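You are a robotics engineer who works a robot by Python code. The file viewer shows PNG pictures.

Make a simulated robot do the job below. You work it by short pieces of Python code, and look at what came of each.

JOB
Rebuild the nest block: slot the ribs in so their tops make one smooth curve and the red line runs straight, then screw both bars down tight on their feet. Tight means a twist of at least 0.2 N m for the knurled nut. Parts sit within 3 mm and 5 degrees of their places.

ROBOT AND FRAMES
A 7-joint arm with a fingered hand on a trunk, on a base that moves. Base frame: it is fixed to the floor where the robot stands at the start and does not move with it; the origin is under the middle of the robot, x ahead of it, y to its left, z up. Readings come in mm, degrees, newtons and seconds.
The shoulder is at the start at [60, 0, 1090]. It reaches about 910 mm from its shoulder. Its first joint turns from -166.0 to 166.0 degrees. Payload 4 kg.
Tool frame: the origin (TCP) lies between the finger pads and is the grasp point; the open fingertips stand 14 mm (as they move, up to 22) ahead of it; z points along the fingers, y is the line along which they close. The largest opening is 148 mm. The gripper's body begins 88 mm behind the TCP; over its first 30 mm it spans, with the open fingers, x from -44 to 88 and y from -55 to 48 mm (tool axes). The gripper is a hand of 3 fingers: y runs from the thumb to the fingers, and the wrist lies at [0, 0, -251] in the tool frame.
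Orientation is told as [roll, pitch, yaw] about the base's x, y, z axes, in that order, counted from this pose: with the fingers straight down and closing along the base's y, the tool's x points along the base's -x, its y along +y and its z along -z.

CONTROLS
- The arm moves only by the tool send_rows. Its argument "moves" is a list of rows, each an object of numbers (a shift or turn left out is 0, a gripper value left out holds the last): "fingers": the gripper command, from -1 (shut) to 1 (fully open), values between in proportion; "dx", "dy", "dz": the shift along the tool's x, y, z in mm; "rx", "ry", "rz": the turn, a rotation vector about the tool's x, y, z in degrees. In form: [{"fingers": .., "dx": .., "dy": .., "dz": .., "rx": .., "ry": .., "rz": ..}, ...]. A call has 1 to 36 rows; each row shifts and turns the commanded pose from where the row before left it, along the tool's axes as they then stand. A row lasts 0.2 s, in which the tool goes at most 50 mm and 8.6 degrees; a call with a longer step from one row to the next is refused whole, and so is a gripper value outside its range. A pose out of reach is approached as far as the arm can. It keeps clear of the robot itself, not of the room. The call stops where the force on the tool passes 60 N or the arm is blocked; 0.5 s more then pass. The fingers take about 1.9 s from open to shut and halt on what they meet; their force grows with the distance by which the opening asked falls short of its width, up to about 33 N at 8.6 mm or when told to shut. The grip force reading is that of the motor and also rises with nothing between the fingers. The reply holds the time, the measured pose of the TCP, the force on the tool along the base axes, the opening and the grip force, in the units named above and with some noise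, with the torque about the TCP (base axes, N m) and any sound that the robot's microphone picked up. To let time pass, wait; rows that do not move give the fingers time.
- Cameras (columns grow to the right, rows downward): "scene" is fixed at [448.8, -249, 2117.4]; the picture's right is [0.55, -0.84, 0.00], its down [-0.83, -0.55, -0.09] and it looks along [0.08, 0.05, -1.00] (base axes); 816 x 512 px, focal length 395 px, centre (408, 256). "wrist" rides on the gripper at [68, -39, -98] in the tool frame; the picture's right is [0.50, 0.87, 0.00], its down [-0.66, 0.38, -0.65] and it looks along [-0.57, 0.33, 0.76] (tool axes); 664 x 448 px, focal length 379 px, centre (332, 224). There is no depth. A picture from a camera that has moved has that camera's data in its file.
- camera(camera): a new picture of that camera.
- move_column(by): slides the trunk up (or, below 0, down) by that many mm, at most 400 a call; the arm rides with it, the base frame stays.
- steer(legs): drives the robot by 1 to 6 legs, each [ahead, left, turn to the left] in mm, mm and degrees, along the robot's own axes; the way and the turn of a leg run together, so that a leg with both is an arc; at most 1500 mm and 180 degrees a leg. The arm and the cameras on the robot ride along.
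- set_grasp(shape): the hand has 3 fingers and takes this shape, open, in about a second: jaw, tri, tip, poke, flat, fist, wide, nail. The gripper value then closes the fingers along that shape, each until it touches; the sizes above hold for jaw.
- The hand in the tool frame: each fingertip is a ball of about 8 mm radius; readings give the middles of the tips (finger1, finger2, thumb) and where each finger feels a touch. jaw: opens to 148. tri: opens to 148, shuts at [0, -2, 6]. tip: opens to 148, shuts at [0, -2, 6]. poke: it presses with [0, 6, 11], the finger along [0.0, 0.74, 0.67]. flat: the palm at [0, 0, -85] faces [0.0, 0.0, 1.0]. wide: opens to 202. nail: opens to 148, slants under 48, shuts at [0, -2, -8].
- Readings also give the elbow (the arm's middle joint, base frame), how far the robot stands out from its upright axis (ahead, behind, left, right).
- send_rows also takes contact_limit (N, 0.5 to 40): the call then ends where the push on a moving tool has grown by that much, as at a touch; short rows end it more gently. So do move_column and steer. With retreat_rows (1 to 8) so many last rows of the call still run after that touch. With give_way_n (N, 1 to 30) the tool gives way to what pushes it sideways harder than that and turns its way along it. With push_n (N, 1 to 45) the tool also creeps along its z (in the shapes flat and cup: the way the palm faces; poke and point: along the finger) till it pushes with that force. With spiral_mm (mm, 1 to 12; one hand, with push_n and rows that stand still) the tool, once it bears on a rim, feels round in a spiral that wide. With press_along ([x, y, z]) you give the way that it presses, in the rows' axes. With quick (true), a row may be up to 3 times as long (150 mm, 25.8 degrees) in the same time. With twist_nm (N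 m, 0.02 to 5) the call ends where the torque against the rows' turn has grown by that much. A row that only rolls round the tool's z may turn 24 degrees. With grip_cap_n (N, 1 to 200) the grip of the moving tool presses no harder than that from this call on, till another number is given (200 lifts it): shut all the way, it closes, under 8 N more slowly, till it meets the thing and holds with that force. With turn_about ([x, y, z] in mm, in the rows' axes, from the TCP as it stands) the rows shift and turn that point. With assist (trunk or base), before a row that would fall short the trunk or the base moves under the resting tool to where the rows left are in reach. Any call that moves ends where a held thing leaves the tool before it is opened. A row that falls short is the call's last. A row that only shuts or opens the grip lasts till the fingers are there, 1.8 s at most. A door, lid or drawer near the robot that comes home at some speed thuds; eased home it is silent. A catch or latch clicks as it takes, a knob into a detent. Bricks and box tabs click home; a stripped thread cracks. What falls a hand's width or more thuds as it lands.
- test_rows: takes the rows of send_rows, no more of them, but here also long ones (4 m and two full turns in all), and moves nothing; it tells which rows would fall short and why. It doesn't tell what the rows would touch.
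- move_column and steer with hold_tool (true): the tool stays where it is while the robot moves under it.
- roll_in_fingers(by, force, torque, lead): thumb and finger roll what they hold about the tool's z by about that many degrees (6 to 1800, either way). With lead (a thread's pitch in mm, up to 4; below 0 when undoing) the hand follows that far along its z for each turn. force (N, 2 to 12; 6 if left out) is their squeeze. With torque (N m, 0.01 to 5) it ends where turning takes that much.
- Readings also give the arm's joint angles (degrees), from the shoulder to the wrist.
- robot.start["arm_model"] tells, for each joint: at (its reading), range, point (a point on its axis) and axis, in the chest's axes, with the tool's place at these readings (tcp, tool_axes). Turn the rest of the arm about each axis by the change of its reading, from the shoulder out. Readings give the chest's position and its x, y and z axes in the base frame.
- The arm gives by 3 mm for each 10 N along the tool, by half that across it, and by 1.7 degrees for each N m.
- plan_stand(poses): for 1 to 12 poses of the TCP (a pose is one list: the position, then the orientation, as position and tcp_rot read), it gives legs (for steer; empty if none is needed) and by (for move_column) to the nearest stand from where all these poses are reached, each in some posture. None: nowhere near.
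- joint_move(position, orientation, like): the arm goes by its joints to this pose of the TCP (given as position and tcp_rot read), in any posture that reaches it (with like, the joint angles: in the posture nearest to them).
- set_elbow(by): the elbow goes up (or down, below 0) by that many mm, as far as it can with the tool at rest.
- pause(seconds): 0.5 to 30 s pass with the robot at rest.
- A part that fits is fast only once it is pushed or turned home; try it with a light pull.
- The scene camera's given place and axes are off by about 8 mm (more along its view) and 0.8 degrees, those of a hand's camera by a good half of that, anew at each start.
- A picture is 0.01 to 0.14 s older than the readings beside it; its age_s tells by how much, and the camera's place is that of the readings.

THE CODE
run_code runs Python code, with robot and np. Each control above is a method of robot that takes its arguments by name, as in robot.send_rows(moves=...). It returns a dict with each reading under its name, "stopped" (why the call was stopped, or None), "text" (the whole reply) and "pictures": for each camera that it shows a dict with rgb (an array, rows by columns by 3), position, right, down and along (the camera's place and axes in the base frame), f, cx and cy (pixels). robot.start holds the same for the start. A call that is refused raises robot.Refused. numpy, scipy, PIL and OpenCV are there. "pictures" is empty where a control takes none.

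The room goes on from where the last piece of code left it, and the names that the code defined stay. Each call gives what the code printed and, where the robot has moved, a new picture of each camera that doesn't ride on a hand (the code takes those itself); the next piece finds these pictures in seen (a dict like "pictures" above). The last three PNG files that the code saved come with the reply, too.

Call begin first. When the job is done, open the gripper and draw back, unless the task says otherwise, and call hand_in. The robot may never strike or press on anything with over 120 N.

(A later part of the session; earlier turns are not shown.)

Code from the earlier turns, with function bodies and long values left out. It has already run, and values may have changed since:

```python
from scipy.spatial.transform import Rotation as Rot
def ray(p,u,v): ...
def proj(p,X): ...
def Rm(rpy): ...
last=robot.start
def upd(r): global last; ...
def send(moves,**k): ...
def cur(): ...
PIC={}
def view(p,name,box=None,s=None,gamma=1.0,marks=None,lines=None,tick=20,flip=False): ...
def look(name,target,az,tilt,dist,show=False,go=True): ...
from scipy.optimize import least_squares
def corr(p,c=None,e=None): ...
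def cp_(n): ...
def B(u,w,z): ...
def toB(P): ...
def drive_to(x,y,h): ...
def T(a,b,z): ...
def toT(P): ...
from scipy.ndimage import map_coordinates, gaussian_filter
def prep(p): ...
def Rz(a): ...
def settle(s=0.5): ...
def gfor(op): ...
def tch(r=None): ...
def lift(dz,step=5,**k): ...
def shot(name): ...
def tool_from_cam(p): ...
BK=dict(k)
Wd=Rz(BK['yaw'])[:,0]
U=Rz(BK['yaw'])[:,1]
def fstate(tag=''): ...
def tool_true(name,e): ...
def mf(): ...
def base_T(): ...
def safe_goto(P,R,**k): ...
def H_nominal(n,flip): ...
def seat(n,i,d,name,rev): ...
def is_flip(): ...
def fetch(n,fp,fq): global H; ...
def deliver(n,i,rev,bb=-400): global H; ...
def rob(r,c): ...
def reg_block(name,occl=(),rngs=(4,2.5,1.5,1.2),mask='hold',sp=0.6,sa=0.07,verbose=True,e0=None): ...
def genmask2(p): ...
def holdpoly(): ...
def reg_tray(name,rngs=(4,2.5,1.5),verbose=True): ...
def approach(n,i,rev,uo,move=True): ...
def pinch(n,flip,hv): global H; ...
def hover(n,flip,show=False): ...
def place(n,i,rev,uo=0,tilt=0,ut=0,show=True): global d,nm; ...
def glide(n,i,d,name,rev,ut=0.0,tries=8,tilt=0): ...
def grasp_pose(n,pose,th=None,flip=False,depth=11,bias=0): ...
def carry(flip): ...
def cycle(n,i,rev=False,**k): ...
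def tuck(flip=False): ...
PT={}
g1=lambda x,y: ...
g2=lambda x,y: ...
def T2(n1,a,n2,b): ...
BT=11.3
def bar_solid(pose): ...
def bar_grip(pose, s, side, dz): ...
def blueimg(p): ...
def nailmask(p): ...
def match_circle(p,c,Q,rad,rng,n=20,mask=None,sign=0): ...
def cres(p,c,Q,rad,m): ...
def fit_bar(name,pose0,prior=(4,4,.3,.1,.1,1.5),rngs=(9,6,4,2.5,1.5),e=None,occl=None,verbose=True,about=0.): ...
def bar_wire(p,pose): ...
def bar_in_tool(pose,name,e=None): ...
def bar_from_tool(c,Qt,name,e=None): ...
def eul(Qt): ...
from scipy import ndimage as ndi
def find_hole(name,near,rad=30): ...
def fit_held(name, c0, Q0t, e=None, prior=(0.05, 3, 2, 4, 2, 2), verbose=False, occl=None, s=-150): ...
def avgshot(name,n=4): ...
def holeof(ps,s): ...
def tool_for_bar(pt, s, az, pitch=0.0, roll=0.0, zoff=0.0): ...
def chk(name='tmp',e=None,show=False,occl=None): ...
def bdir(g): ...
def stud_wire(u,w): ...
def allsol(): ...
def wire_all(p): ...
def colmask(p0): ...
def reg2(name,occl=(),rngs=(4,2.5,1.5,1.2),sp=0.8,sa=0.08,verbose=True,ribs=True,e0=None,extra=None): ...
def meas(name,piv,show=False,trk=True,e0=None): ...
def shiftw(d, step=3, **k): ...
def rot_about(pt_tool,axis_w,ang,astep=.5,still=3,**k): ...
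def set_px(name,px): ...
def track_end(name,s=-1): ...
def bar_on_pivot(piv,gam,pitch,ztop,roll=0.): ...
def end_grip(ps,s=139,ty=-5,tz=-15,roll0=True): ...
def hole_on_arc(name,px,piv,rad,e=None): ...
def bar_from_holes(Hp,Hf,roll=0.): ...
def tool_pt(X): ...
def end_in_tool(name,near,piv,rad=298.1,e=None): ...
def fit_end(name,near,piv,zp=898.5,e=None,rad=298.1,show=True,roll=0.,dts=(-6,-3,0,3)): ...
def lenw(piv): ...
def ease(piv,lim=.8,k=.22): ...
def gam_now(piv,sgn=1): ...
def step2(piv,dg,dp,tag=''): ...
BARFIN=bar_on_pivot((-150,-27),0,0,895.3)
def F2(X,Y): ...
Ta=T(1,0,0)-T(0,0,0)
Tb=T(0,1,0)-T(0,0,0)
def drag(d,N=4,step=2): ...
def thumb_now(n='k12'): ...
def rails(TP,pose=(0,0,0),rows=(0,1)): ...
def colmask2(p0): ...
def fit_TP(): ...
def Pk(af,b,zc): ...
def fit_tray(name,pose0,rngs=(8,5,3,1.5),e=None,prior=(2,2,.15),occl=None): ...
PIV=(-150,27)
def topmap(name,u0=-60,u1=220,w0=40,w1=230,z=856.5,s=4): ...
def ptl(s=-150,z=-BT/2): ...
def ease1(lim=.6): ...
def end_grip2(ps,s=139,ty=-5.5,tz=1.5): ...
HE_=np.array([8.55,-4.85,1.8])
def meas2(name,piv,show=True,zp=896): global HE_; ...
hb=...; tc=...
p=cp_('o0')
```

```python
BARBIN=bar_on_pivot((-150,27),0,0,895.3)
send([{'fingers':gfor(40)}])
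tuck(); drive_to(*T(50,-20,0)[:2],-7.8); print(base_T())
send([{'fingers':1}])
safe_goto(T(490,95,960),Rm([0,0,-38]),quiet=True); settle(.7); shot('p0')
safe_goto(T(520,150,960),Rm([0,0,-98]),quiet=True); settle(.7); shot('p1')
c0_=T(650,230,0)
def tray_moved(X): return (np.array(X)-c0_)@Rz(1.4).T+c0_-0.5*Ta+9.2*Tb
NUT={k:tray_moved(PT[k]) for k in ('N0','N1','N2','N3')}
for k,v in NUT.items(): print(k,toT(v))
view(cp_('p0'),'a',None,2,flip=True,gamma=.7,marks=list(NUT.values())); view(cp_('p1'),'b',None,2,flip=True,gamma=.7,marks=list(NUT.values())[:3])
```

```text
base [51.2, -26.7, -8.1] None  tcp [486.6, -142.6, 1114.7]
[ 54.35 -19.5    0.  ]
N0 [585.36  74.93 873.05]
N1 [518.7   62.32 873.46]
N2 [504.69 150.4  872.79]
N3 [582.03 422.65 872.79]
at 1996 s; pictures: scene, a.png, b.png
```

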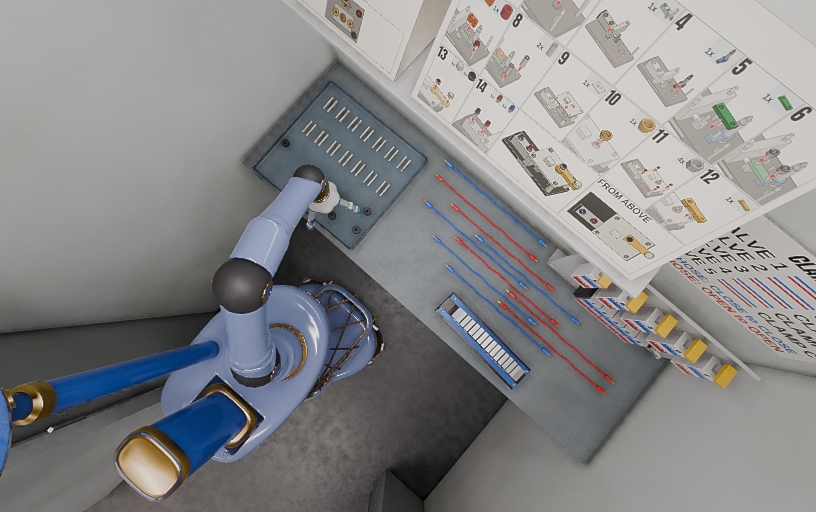

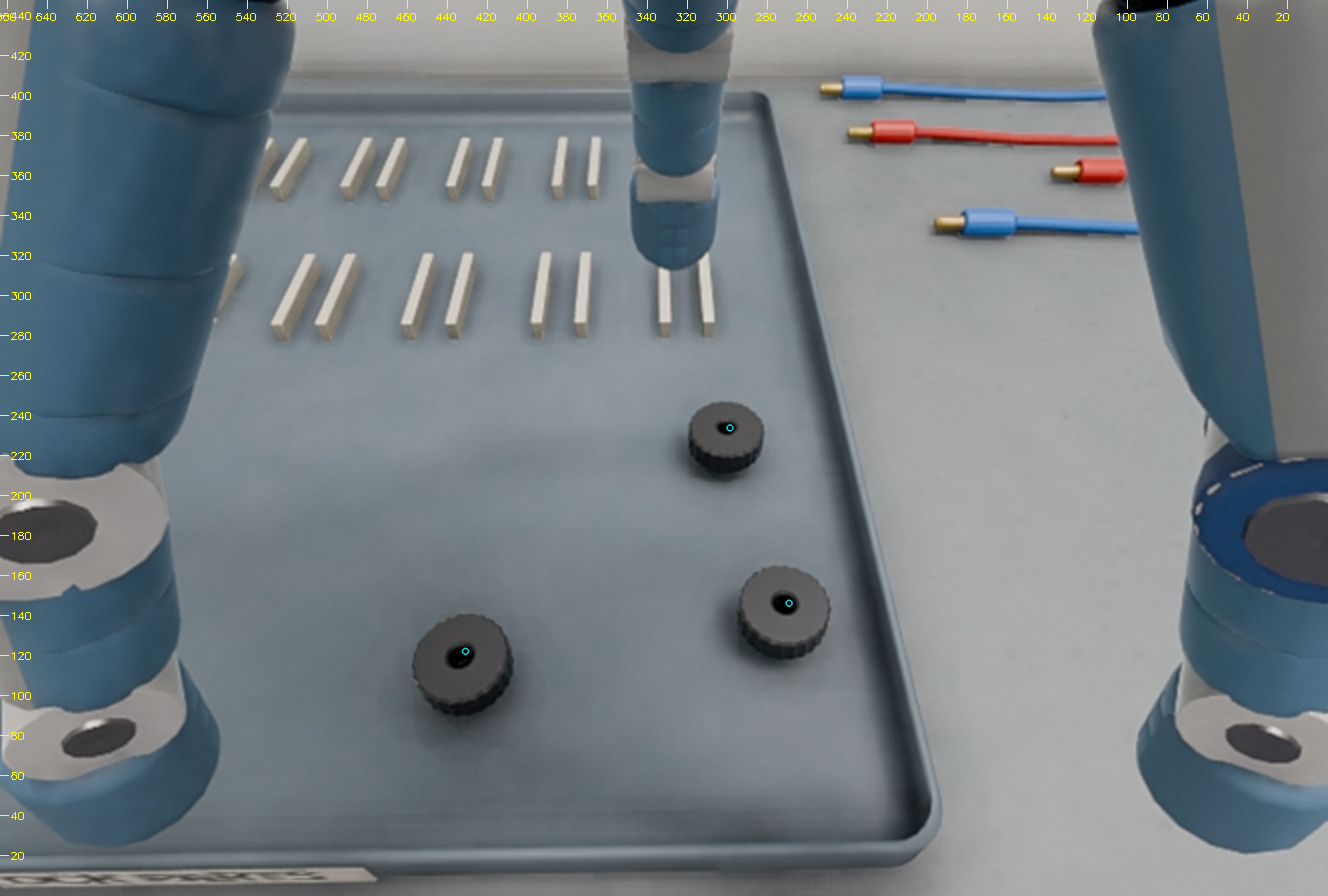

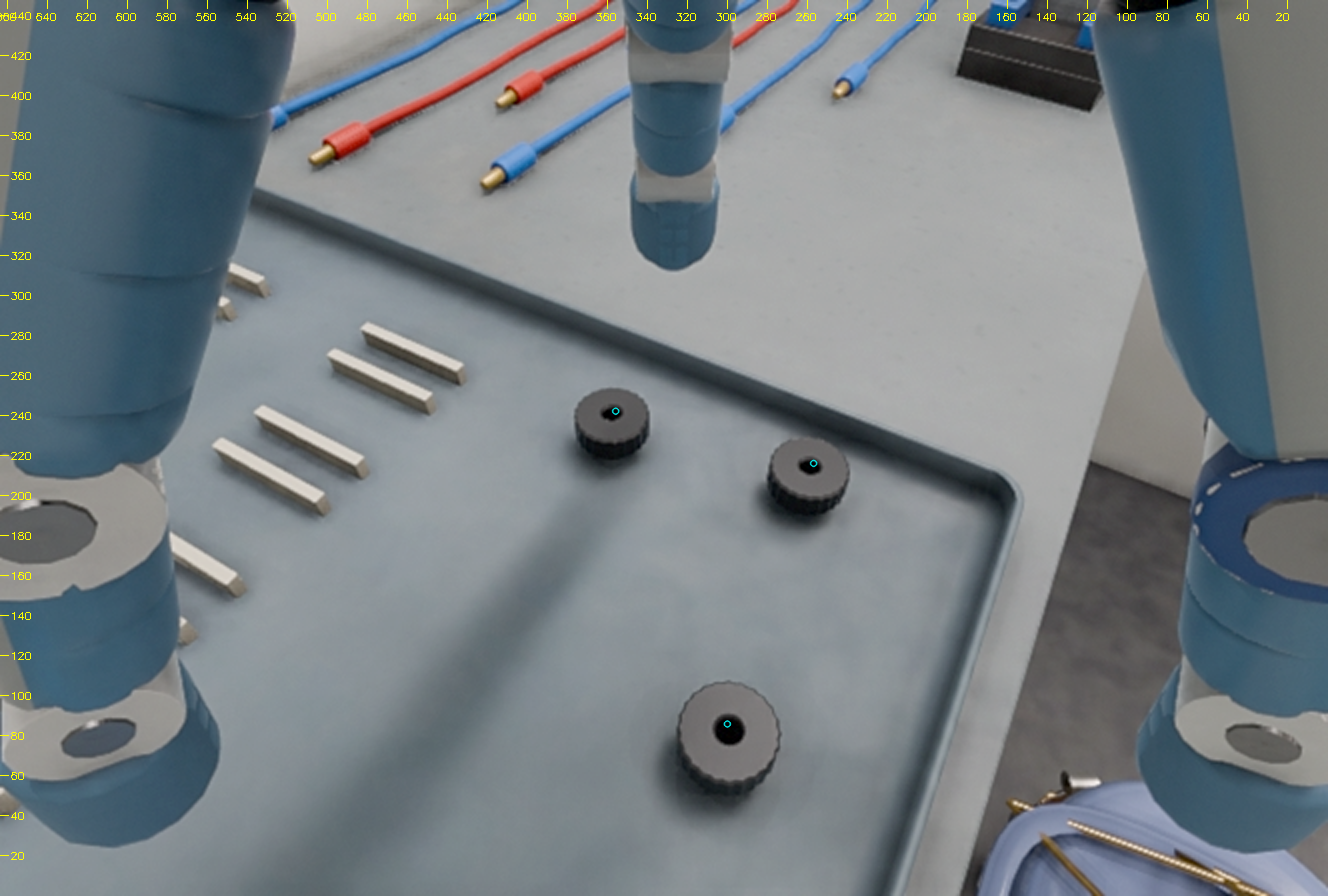

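```python
RN,RH=12.5,4.0
def nut_hole_px(name,near,rad=14):
    a=PIC[name]['rgb'].astype(np.float32).mean(2); g=gaussian_filter(a,2.0)-gaussian_filter(a,7.0)
    x0,y0=int(near[0]-rad),int(near[1]-rad); w=g[y0:y0+2*rad,x0:x0+2*rad]; j,i=np.unravel_index(w.argmin(),w.shape); return np.array([x0+i+.5,y0+j+.5])
def fit_nut(name,c0,Q0=np.eye(3),e=None,prior=(3,3,1,.1,.1),init=True,outer=True,verbose=True,rngs=(4,2.5,1.5)):
    p0=PIC[name]; prep(p0); p=corr(p0,None,e); c0=np.array(c0,float)
    if init:
        o,d=ray(p,*nut_hole_px(name,proj(p,c0))); c0=o+d*((c0-o)@Q0[:,2])/(d@Q0[:,2])
    a=gaussian_filter(p0['rgb'].astype(np.float32),(1,1,0)); mk=ndi.binary_dilation((a[...,2]-a[...,0])/(a[...,2]+a[...,0]+20)>0.17,iterations=2) if outer!='all' else None
    f=lambda x:(c0+Q0@x[:3],Q0@Rot.from_rotvec([x[3],x[4],0],degrees=True).as_matrix()); x=np.zeros(5)
    for rng in rngs:
        c,Q=f(x); m1=match_circle(p,c,Q,RH,rng,n=24,sign=1); m2=match_circle(p,c,Q,RN,min(rng,2.5),n=72,mask=mk)
        def res(x):
            c,Q=f(x); return np.r_[rob(np.r_[cres(p,c,Q,RH,m1),.6*cres(p,c,Q,RN,m2) if outer else []]/.5,max(.8,rng/1.5)),x/np.array(prior)]
        s=least_squares(res,x); x=s.x
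    if verbose: print('nut',len(m1[0]),len(m2[0]),'med %.2f'%(np.median(abs(s.fun))*.5),x,'sd',np.sqrt(np.diag(np.linalg.inv(s.jac.T@s.jac))))
    return f(x)
def nut_wire(c,Q):
    th=np.linspace(0,2*np.pi,25); L=[]
    for r,z in ((RH,0),(RN,0),(RN,-9.5)):
        cs=[c+Q@np.array([r*np.cos(t),r*np.sin(t),z]) for t in th]; L+=list(zip(cs[:-1],cs[1:]))[::1 if z==0 else 2]
    return L
for k in ('N0','N1','N2'):
    cs=[fit_nut(n,NUT[k],prior=(3,3,.1,.1,.1))[0] for n in ('p0','p1')]; print(k,toT(cs[0]),toT(cs[1])); NUT[k]=np.mean(cs,0)
send([{'fingers':gfor(40)}]); settle(.5); fstate()
Rn=Rm([0,0,-60]); NC=np.array([0,-2.,1.5])
P=NUT['N2']-Rn@NC
safe_goto(P+[0,0,25],Rn,quiet=True); settle(.7); shot('p2')
c,Q=fit_nut('p2',NUT['N2']); Pt,Rt=tool_from_cam(PIC['p2']); print(toT(c),Rt.T@(c-Pt))
p=cp_('p2'); q=proj(p,c); view(p,'a',(q[0]-70,q[1]-60,q[0]+70,q[1]+60),8,flip=True,gamma=.6,lines=nut_wire(c,Q)); view(p,'b',(q[0]-70,q[1]-60,q[0]+70,q[1]+60),8,flip=True,gamma=.5)
```

```text
nut 24 72 med 0.06 [-0.81  0.25  0.    0.   -0.  ] sd [0.14 0.1  0.1  0.1  0.1 ]
nut 24 72 med 0.07 [-0.03  0.85  0.    0.   -0.  ] sd [0.11 0.13 0.1  0.1  0.1 ]
N0 [584.91  76.07 873.06] [585.54  76.92 873.06]
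nut 24 72 med 0.18 [ 0.43  0.32 -0.01  0.01  0.01] sd [0.1  0.08 0.1  0.1  0.1 ]
nut 24 72 med 0.18 [ 0.21  0.07  0.   -0.   -0.01] sd [0.09 0.14 0.1  0.1  0.1 ]
N1 [518.51  63.35 873.45] [519.03  64.21 873.46]
nut 24 72 med 0.19 [-0.34  1.02  0.01  0.   -0.01] sd [0.09 0.07 0.1  0.1  0.1 ]
nut 24 72 med 0.18 [ 1.53 -0.45 -0.02  0.02  0.  ] sd [0.06 0.07 0.1  0.1  0.1 ]
N2 [503.16 151.3  872.8 ] [503.63 151.2  872.77]
 t 1998.6 op 39.3 gf 0.0 [[24.1, 13.9, 6.1], [-23.6, 13.3, 5.9], [-0.1, -28.3, 6.9]] [-0.12, 0.14, -0.09] []
nut 24 70 med 0.27 [ 1.44  1.3  -0.83  0.01 -0.02] sd [0.23 0.17 0.45 0.1  0.1 ]
[502.72 149.85 871.96] [-1.67 -2.9  25.48]
at 2001 s; pictures: scene, a.png, b.png
```

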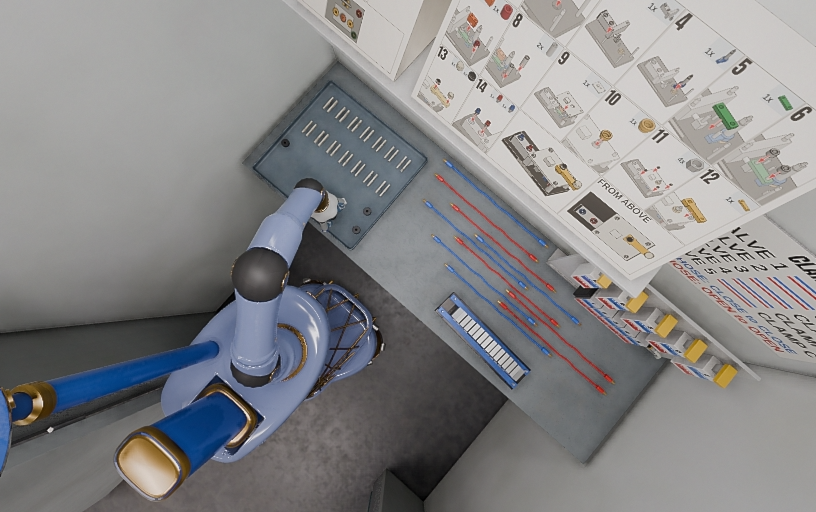

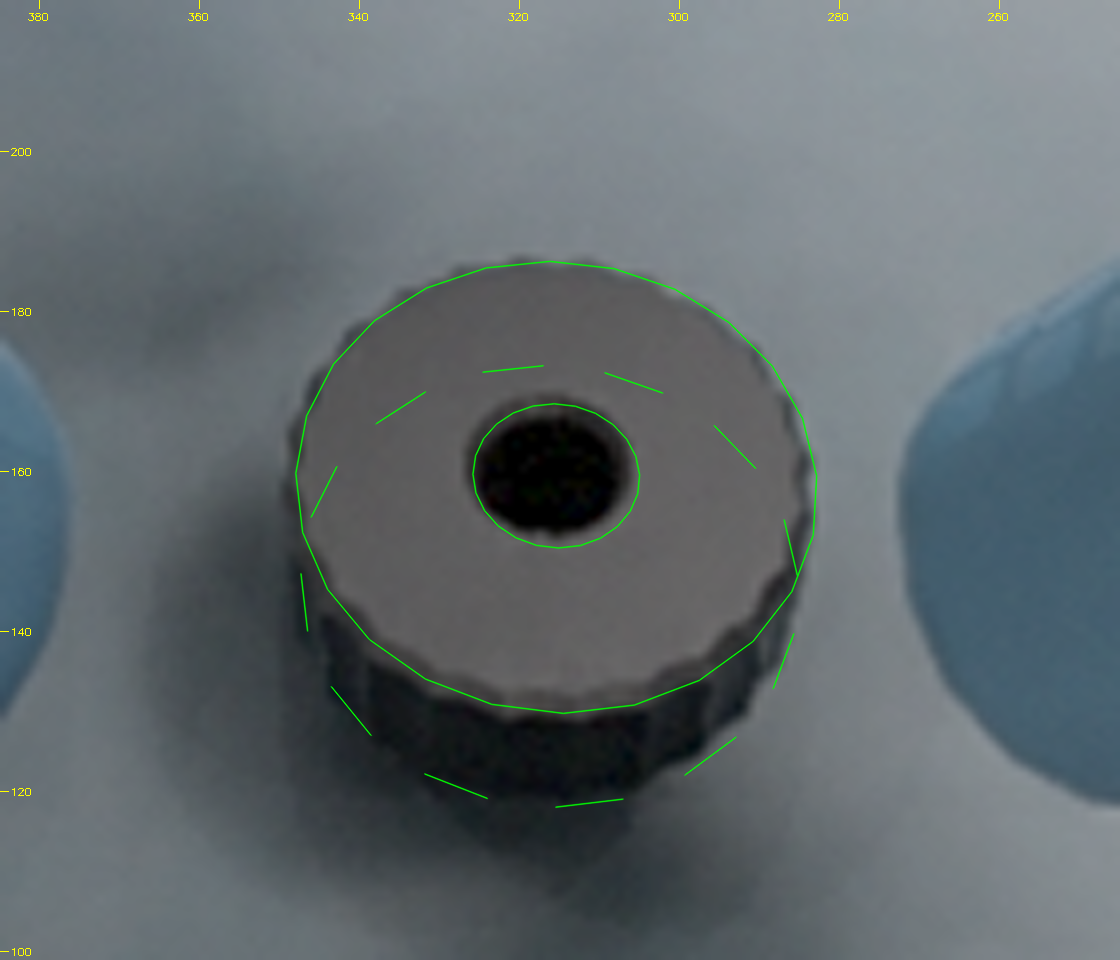

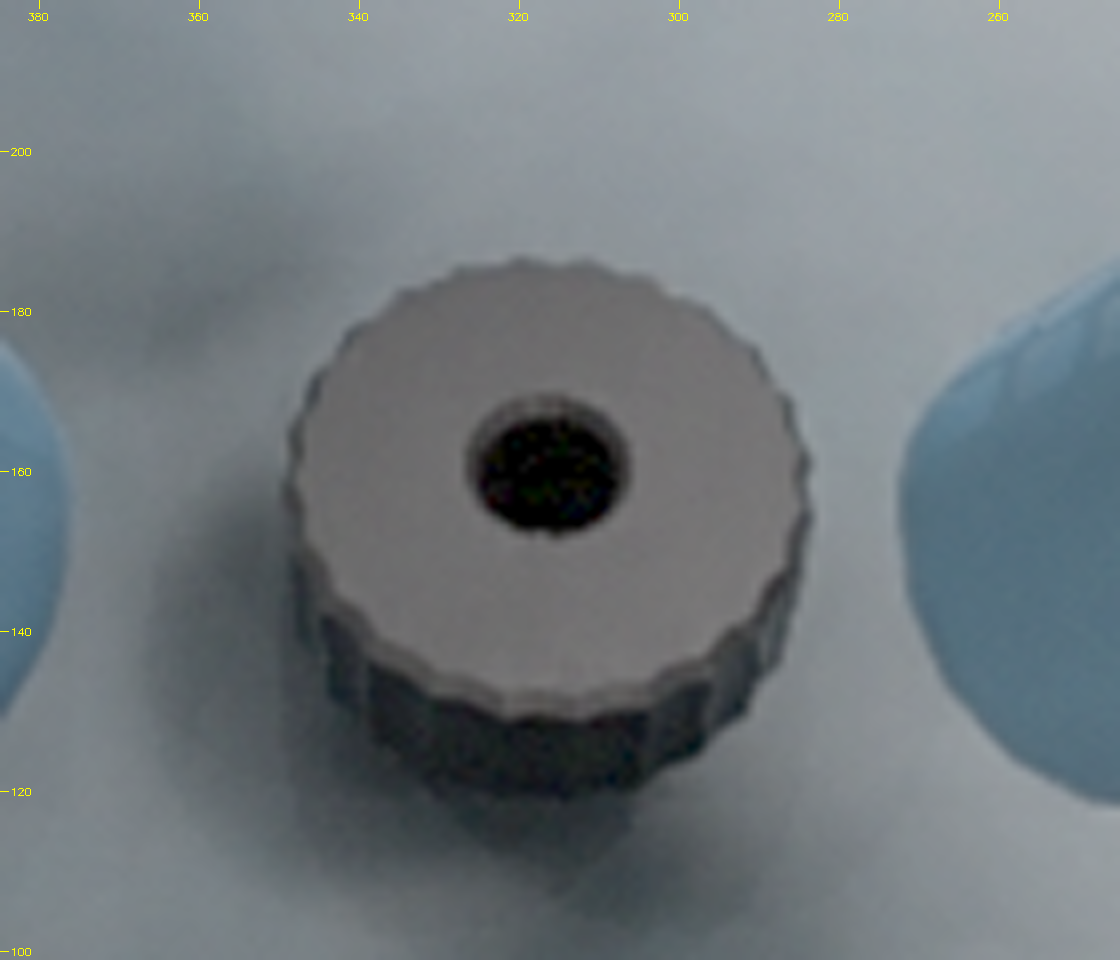

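```python
ct=Rt.T@(c-Pt); _,Ra=cur()
shiftw(Ra@(ct-[0,-2,2.0]),step=2,contact_limit=2.5); print(last['stopped']); settle(.5); shot('p3')
Pt,Rt=tool_from_cam(PIC['p3']); c,Q=fit_nut('p3',c,prior=(3,3,3,.1,.1)); print(toT(c),Rt.T@(c-Pt))
send([{'fingers':gfor(31)},{},{}],grip_cap_n=6); fstate(); send([{'fingers':-1}]); send([{}]*4); settle(.5); fstate()
lift(5,step=2); settle(1); fstate(); shot('p4')
Pt,Rt=tool_from_cam(PIC['p4']); c,Q=fit_nut('p4',Pt+Rt@[0,-2,2],prior=(3,3,3,3,3)); print(toT(c),Rt.T@(c-Pt),Rt.T@Q[:,2])
p=cp_('p4'); q=proj(p,c); view(p,'a',(q[0]-90,q[1]-70,q[0]+90,q[1]+70),6,flip=True,gamma=.6,lines=nut_wire(c,Q)); view(p,'b',None,2,flip=True,gamma=.6)
```

```text
None
nut 16 64 med 0.25 [ 1.39  1.12 -0.78 -0.   -0.03] sd [0.25 0.18 0.42 0.1  0.1 ]
[503.31 151.18 871.18] [-0.3  -1.91  3.65]
 t 2005.7 op 31.5 gf 0.1 [[18.0, 11.1, 5.5], [-18.3, 11.4, 4.9], [0.1, -22.4, 6.5]] [0.04, 0.09, 0.09] []
 t 2008.1 op 23.6 gf 5.9 [[16.2, 9.0, 4.2], [-15.6, 9.9, 6.0], [-0.9, -17.7, 5.9]] [-0.22, -0.19, 0.01] ['touch: [[11.1, 5.7, 5.0], [-11.0, 7.8, 4.4], [-0.8, -12.6, 5.8]]']
 t 2010.1 op 23.9 gf 6.1 [[16.3, 9.3, 4.9], [-16.3, 8.7, 4.7], [-0.9, -17.7, 5.9]] [-0.33, 0.17, 0.03] ['touch: [[11.0, 5.7, 5.2], [-11.7, 7.0, 5.9], [-1.0, -11.5, 5.7]]']
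nut 21 37 med 0.17 [ 2.49  0.83 -1.97  0.45 -1.94] sd [0.55 0.34 0.84 1.14 1.07]
[506.33 151.31 876.77] [-1.13  0.86  3.99] [ 0.01 -0.03 -1.  ]
at 2010 s; pictures: scene, a.png, b.png
```

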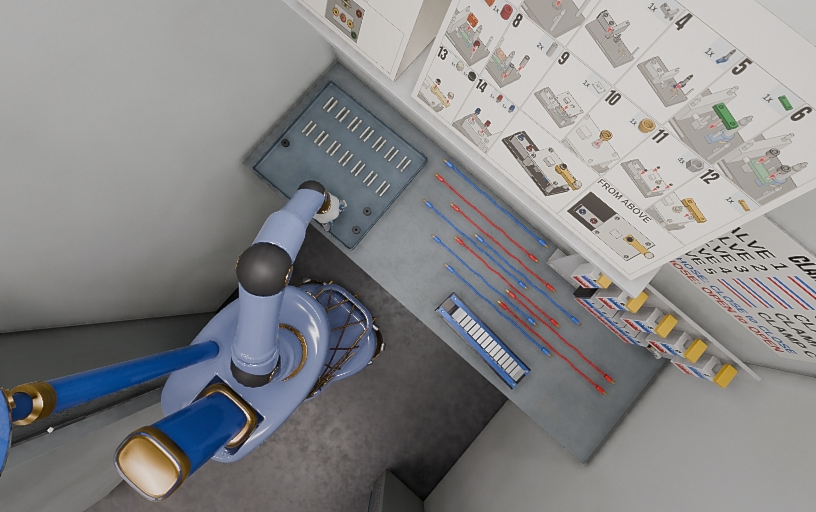

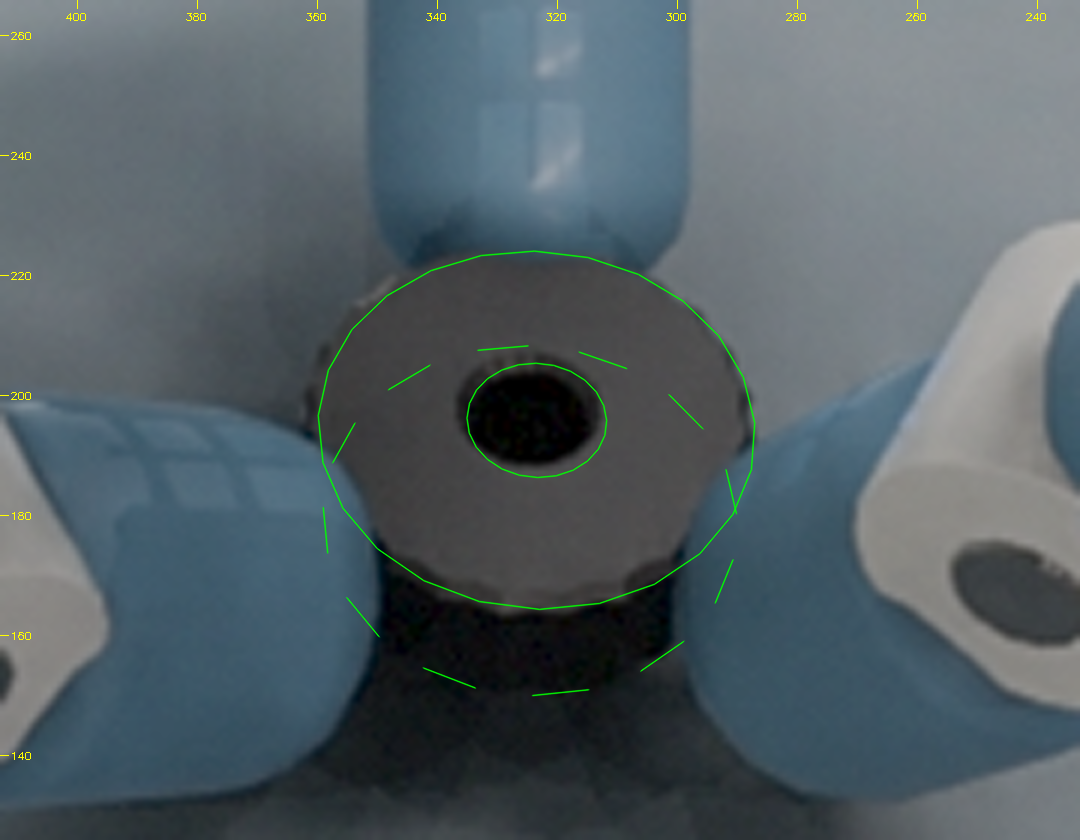

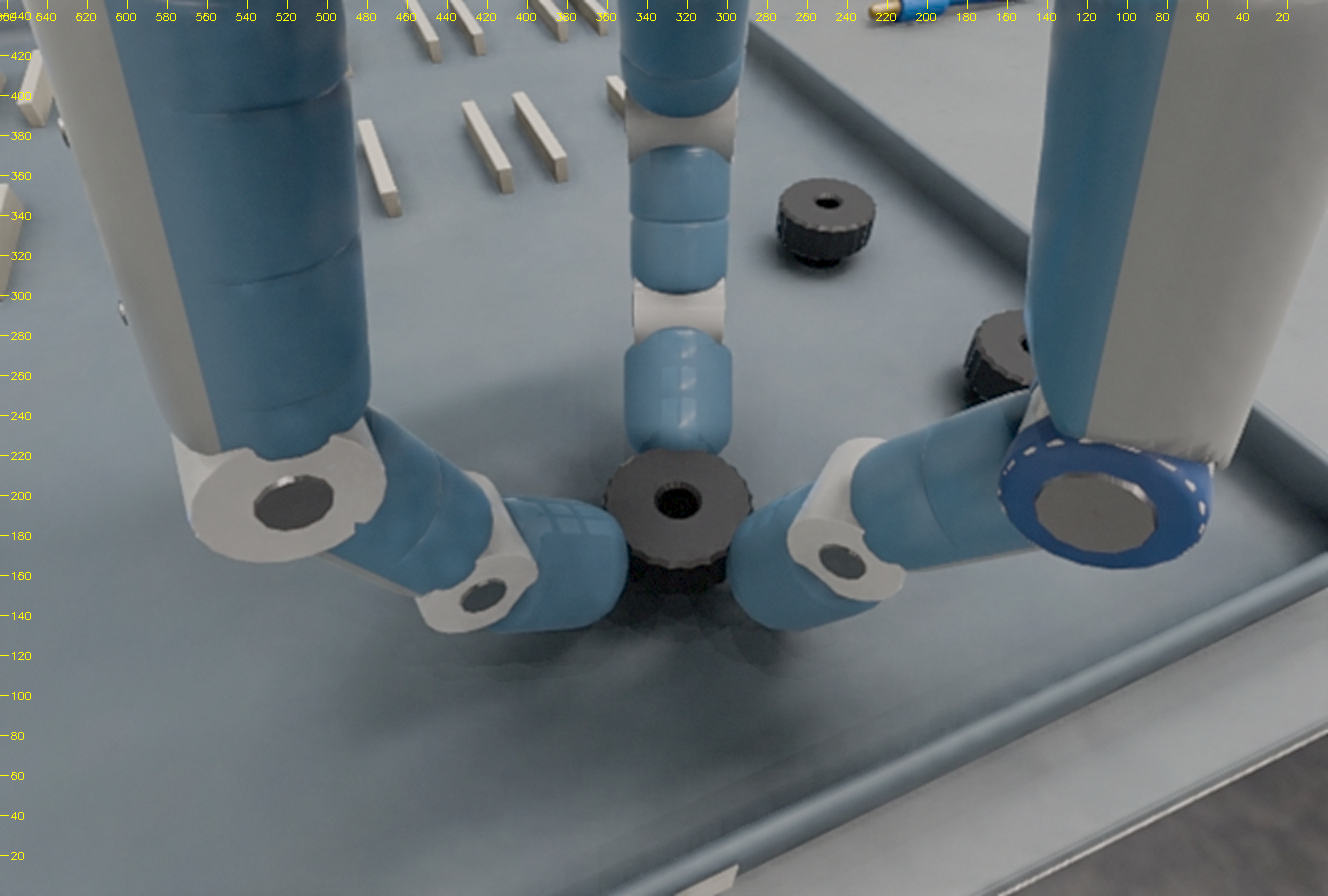

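```python
lift(-5.3,step=2); settle(.5); fstate(); p_0=cur(); t0=last['t']
r=upd(robot.roll_in_fingers(by=40,force=4))
print(r['text']); print(r['t']-t0); shot('p5')
view(cp_('p5'),'a',None,2,flip=True,gamma=.6)
```

```text
t 2011.5 op 23.9 gf 6.4 [[16.3, 9.3, 4.9], [-16.3, 8.7, 4.7], [-0.9, -17.7, 5.9]] [-0.17, -0.32, -0.17] ['touch: [[11.4, 5.5, 5.7], [-11.0, 7.3, 4.6], [-0.7, -11.7, 6.0]]']
t: 2017.3
position: [519.6, 80.7, 873.0]
tcp_rot: [0.4, -0.2, -99.6]
force: [-0.7, -0.4, -0.5]
mean force: [-0.14, 0.29, 0.19]
torque: [0.02, 0.04, -0.01]
opening: 33.6
gripper_force: 0.0
shape: tip
fingertips: [[20.7, 12.0, 6.1], [-19.8, 11.6, 6.3], [0.1, -24.8, 6.1]]
joint angles: [-21.0, 37.5, 3.8, 112.2, -5.2, 30.1, 30.3]
elbow: [335.6, 19.5, 1385.3]
trunk travel left (down, up): [-576.0, 14.0]
robot x, y, heading: [51.2, -27.0, -8.1]
stands out: [508.0, 334.0, 309.0, 299.0]
chest position: [48.5, -30.3, 1141.9]
chest axes: [[0.9906, -0.1371, -0.0001], [0.1371, 0.9906, -0.0001], [0.0001, 0.0001, 1.0]]
fingers rolled: 40.0
strokes: 1
5.7999999999999545
at 2017 s; pictures: scene, a.png
```

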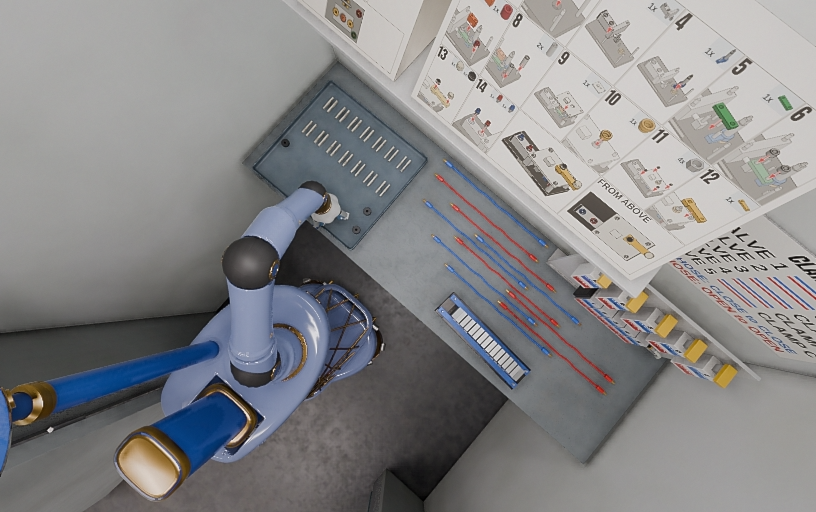

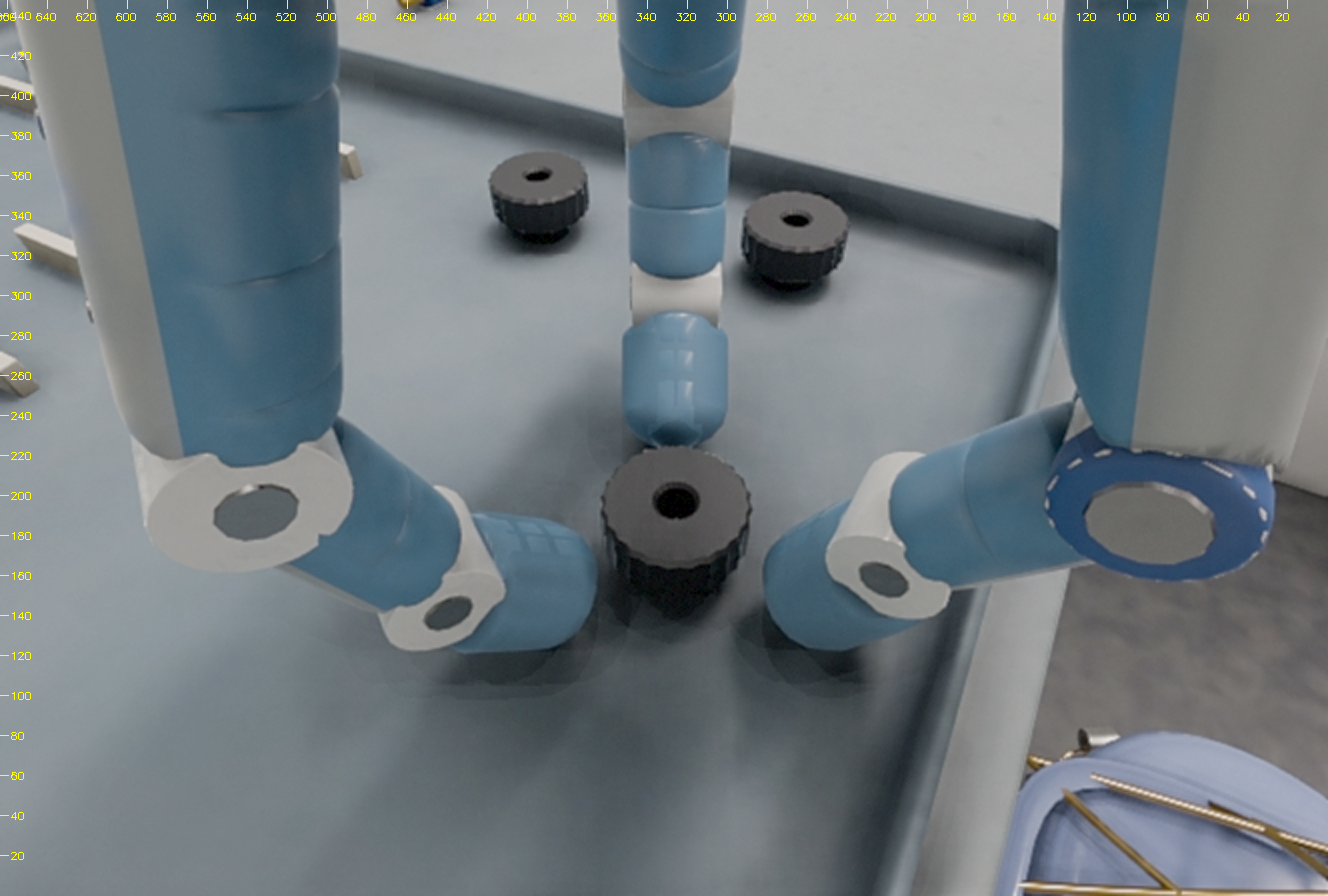

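```python
send([{'dz':1.0},{},{}],grip_cap_n=200)
def ncen(name,guess=(0,0.3,1.5),e=None,verbose=False):
    Pt,Rt=tool_from_cam(PIC[name]) if e is None else tool_true(name,e)
    c,Q=fit_nut(name,Pt+Rt@np.array(guess),e=e,prior=(3,3,3,.1,.1),verbose=verbose); return c,Rt.T@(c-Pt)
for op in (28,26,24,22):
    t0=last['t']; send([{'fingers':gfor(op)}]); t1=last['t']; g1=last['gripper_force']; settle(1); print(op,'dt %.1f'%(t1-t0),g1); fstate()
    t0=last['t']; send([{'fingers':gfor(33)}]); print('   open dt %.1f'%(last['t']-t0),last['opening'],last['fingertips'],tch())
t0=last['t']
r=send([{'fingers':gfor(25)},{'rz':17},{'rz':17},{},{'fingers':gfor(33)},{'rz':-17},{'rz':-17},{}]*2); print(r['t']-t0,r['tcp_rot'],r['position']); fstate()
shot('p6'); print(ncen('p6')); view(cp_('p6'),'a',(230,110,420,260),6,flip=True,gamma=.6)
```

```text
28 dt 0.9 0.1
 t 2019.9 op 28.2 gf 0.1 [[19.0, 10.8, 5.8], [-19.3, 10.9, 5.7], [0.0, -22.1, 5.6]] [0.1, -0.29, -0.41] []
   open dt 0.6 31.3 [[20.7, 12.2, 6.2], [-21.1, 12.5, 5.5], [-0.1, -24.3, 6.3]] []
26 dt 1.1 10.5
 t 2022.6 op 29.0 gf 9.9 [[16.0, 8.4, 4.7], [-15.4, 9.3, 3.6], [0.0, -18.1, 4.0]] [-0.02, -0.27, 0.06] ['touch: [[11.2, 5.8, 4.3], [-9.9, 6.1, 4.0], [0.2, -12.3, 3.9]]']
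   open dt 0.8 31.0 [[18.6, 10.2, 4.6], [-16.8, 10.3, 4.2], [-0.6, -19.9, 5.0]] []
24 dt 0.9 18.8
 t 2025.3 op 28.1 gf 16.4 [[14.6, 8.6, 4.2], [-15.7, 8.9, 3.7], [-0.1, -17.7, 4.1]] [0.22, -0.07, 0.16] ['touch: [[11.6, 6.3, 4.4], [-10.5, 5.7, 3.8], [0.0, -13.1, 3.4]]']
   open dt 0.9 31.6 [[17.9, 10.1, 4.1], [-16.4, 10.1, 3.7], [0.2, -21.0, 3.9]] []
22 dt 0.7 14.3
 t 2027.9 op 22.7 gf 2.6 [[16.1, 10.2, 6.8], [-15.6, 9.0, 6.3], [0.8, -18.6, 5.7]] [0.15, 0.15, 0.07] ['touch: [[10.7, 6.3, 6.1], [-10.8, 5.5, 5.8], [0.3, -12.7, 6.6]]']
   open dt 1.1 32.0 [[20.7, 11.6, 5.3], [-20.9, 11.7, 6.0], [0.1, -25.3, 5.5]] []
5.2000000000000455 [0.4, 0.0, -99.8] [521.5, 82.3, 873.3]
 t 2034.2 op 34.1 gf 0.1 [[16.6, 9.7, 2.9], [-16.6, 10.2, 3.2], [0.0, -20.4, 4.3]] None []
(array([520.56,  82.83, 871.02]), array([-0.29, -0.19,  0.8 ]))
at 2034 s; pictures: scene, a.png
```

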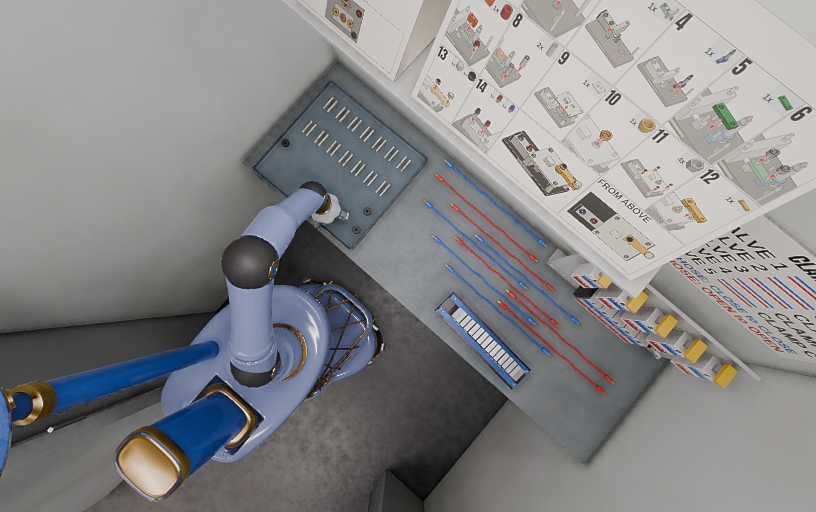

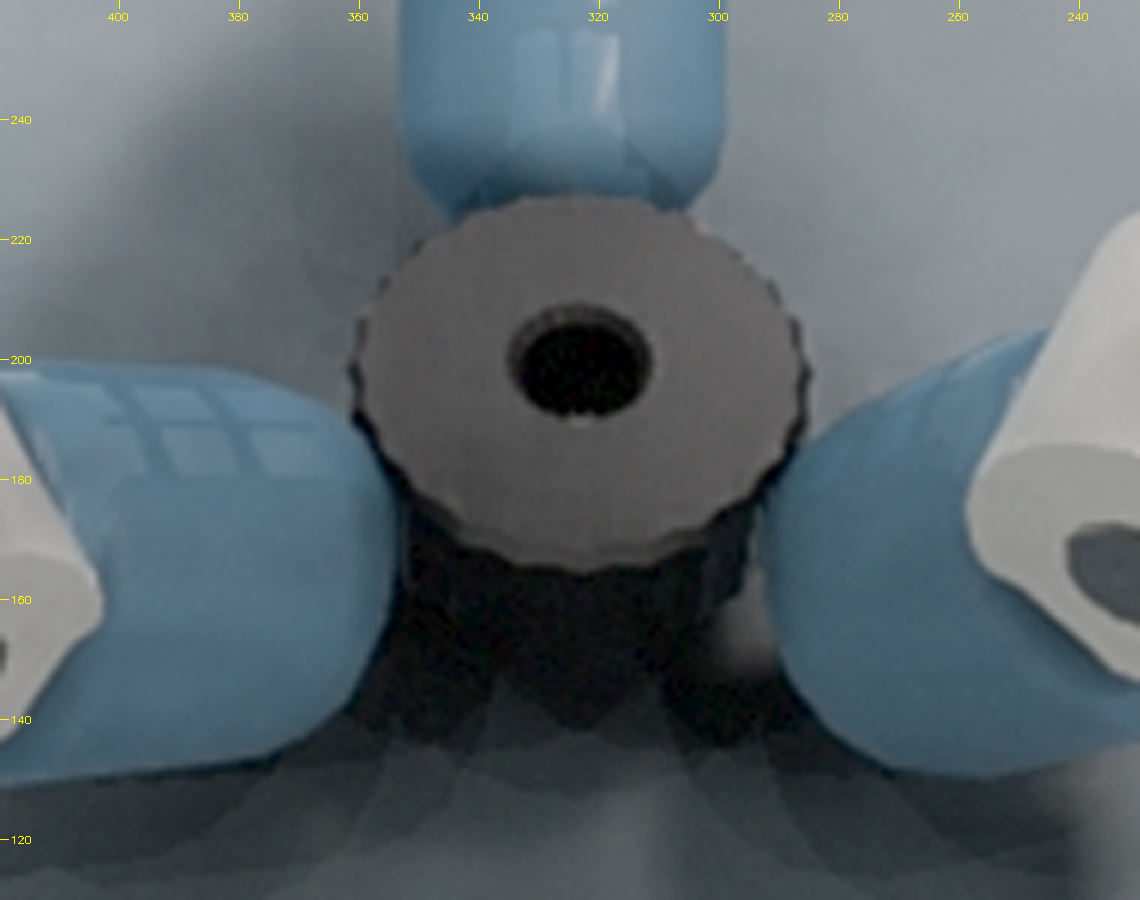

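```python
import datetime, inspect
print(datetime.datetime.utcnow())
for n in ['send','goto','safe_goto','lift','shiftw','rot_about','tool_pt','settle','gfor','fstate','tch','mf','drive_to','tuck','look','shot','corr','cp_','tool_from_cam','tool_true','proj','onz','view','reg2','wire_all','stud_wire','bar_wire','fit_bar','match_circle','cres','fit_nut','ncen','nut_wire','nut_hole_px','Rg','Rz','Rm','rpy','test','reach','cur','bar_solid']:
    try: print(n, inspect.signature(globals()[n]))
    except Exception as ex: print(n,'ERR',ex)
print(last['text'])
shot('n2a')
view(PIC['n2a'],'a',(0,0,664,448),2,1.0,True)
```

```text
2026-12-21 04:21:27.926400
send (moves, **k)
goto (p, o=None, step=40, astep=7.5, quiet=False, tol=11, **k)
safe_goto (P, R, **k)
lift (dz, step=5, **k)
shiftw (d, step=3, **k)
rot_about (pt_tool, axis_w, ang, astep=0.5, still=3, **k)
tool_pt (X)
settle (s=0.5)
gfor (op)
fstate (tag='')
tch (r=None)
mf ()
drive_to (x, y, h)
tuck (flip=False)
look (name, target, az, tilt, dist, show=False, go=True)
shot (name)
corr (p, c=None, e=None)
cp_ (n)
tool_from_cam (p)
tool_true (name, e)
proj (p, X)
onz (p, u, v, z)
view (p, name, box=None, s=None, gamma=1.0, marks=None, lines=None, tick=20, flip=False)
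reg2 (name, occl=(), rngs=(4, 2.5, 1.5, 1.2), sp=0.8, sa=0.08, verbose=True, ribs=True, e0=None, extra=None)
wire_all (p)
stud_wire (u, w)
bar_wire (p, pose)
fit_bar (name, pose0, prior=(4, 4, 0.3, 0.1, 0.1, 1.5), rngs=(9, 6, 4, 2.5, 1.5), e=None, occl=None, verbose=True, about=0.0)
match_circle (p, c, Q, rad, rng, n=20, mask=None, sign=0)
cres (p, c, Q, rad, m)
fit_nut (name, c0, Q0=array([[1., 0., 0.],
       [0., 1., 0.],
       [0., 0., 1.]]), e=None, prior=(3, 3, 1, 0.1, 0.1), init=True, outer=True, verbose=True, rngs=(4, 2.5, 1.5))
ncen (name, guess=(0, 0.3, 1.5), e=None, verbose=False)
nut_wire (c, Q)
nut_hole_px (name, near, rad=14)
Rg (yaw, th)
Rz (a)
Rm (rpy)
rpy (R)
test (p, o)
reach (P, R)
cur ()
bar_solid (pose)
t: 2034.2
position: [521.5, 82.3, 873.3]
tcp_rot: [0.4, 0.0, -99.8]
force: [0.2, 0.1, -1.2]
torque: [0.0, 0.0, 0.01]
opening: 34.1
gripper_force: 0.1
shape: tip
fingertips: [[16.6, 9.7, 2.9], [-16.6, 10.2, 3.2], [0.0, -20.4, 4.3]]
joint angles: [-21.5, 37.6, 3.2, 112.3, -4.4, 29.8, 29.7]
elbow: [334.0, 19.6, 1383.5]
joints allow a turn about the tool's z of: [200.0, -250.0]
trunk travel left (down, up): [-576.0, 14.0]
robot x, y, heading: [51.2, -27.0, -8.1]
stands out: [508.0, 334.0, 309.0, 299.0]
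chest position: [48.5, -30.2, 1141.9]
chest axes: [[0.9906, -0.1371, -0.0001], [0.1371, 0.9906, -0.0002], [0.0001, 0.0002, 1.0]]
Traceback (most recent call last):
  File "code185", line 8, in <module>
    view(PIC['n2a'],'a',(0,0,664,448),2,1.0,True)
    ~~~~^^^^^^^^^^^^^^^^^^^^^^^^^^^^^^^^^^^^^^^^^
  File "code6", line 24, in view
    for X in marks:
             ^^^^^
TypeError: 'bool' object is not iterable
at 2034 s; pictures: none, as the robot has not moved
```

```python
view(PIC['n2a'],'a',box=(0,0,664,448),s=2,flip=True)
print(ncen('n2a',(0,0,0.8)))
```

```text
(array([519.83,  84.2 , 872.84]), array([ 0.94, -1.13, -1.03]))
at 2034 s; pictures: a.png
```

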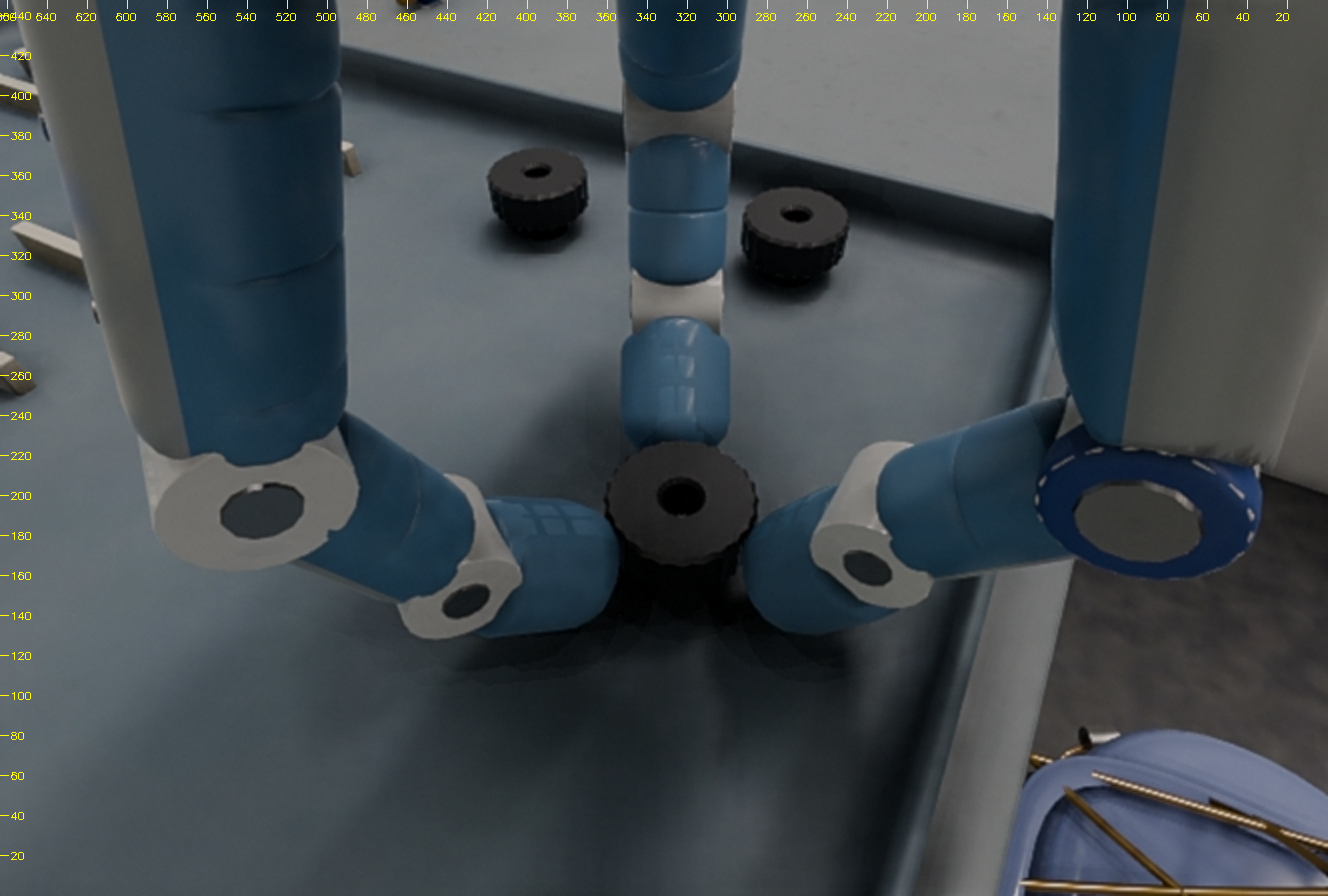

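```python
send([{'fingers':gfor(40)},{},{}]); fstate('open')
send([{'fingers':gfor(31)},{}]); fstate('31')
send([{'fingers':-1},{},{},{}],grip_cap_n=6); fstate('shut')
print(last['text'])
shot('n2b'); print(ncen('n2b',(0,0,1)))
view(PIC['n2b'],'a',box=(232,110,412,290),s=5,flip=True)
```

```text
open t 2035.3 op 39.0 gf 0.2 [[23.4, 13.9, 6.0], [-24.1, 13.1, 6.4], [0.2, -27.0, 6.7]] [0.0, -0.12, -0.1] []
31 t 2036.6 op 32.0 gf 0.0 [[21.0, 12.6, 5.4], [-20.3, 11.6, 5.9], [-0.2, -24.3, 6.5]] [-0.04, 0.17, -0.08] []
shut t 2038.2 op 21.9 gf 5.9 [[15.2, 8.8, 6.2], [-16.3, 9.0, 4.9], [-0.8, -18.7, 5.9]] [-0.19, 0.03, 0.35] ['touch: [[11.4, 6.6, 6.5], [-11.5, 6.2, 5.8], [0.0, -13.2, 5.8]]']
t: 2038.2
position: [521.5, 82.2, 873.3]
tcp_rot: [0.4, 0.1, -100.0]
force: [0.7, -0.7, 0.1]
mean force: [-0.19, 0.03, 0.35]
torque: [0.03, -0.03, 0.01]
opening: 21.9
gripper_force: 5.9
shape: tip
fingertips: [[15.2, 8.8, 6.2], [-16.3, 9.0, 4.9], [-0.8, -18.7, 5.9]]
touch: [[11.4, 6.6, 6.5], [-11.5, 6.2, 5.8], [0.0, -13.2, 5.8]]
joint angles: [-21.5, 37.6, 3.2, 112.3, -4.3, 29.9, 29.9]
elbow: [334.0, 19.6, 1383.5]
joints allow a turn about the tool's z of: [200.0, -250.0]
trunk travel left (down, up): [-576.0, 14.0]
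robot x, y, heading: [51.2, -27.0, -8.1]
stands out: [508.0, 334.0, 309.0, 299.0]
chest position: [48.5, -30.3, 1141.9]
chest axes: [[0.9906, -0.1371, -0.0001], [0.1371, 0.9906, -0.0001], [0.0001, 0.0001, 1.0]]
(array([520.91,  81.72, 870.49]), array([-0.94,  0.67,  1.89]))
at 2038 s; pictures: scene, a.png
```

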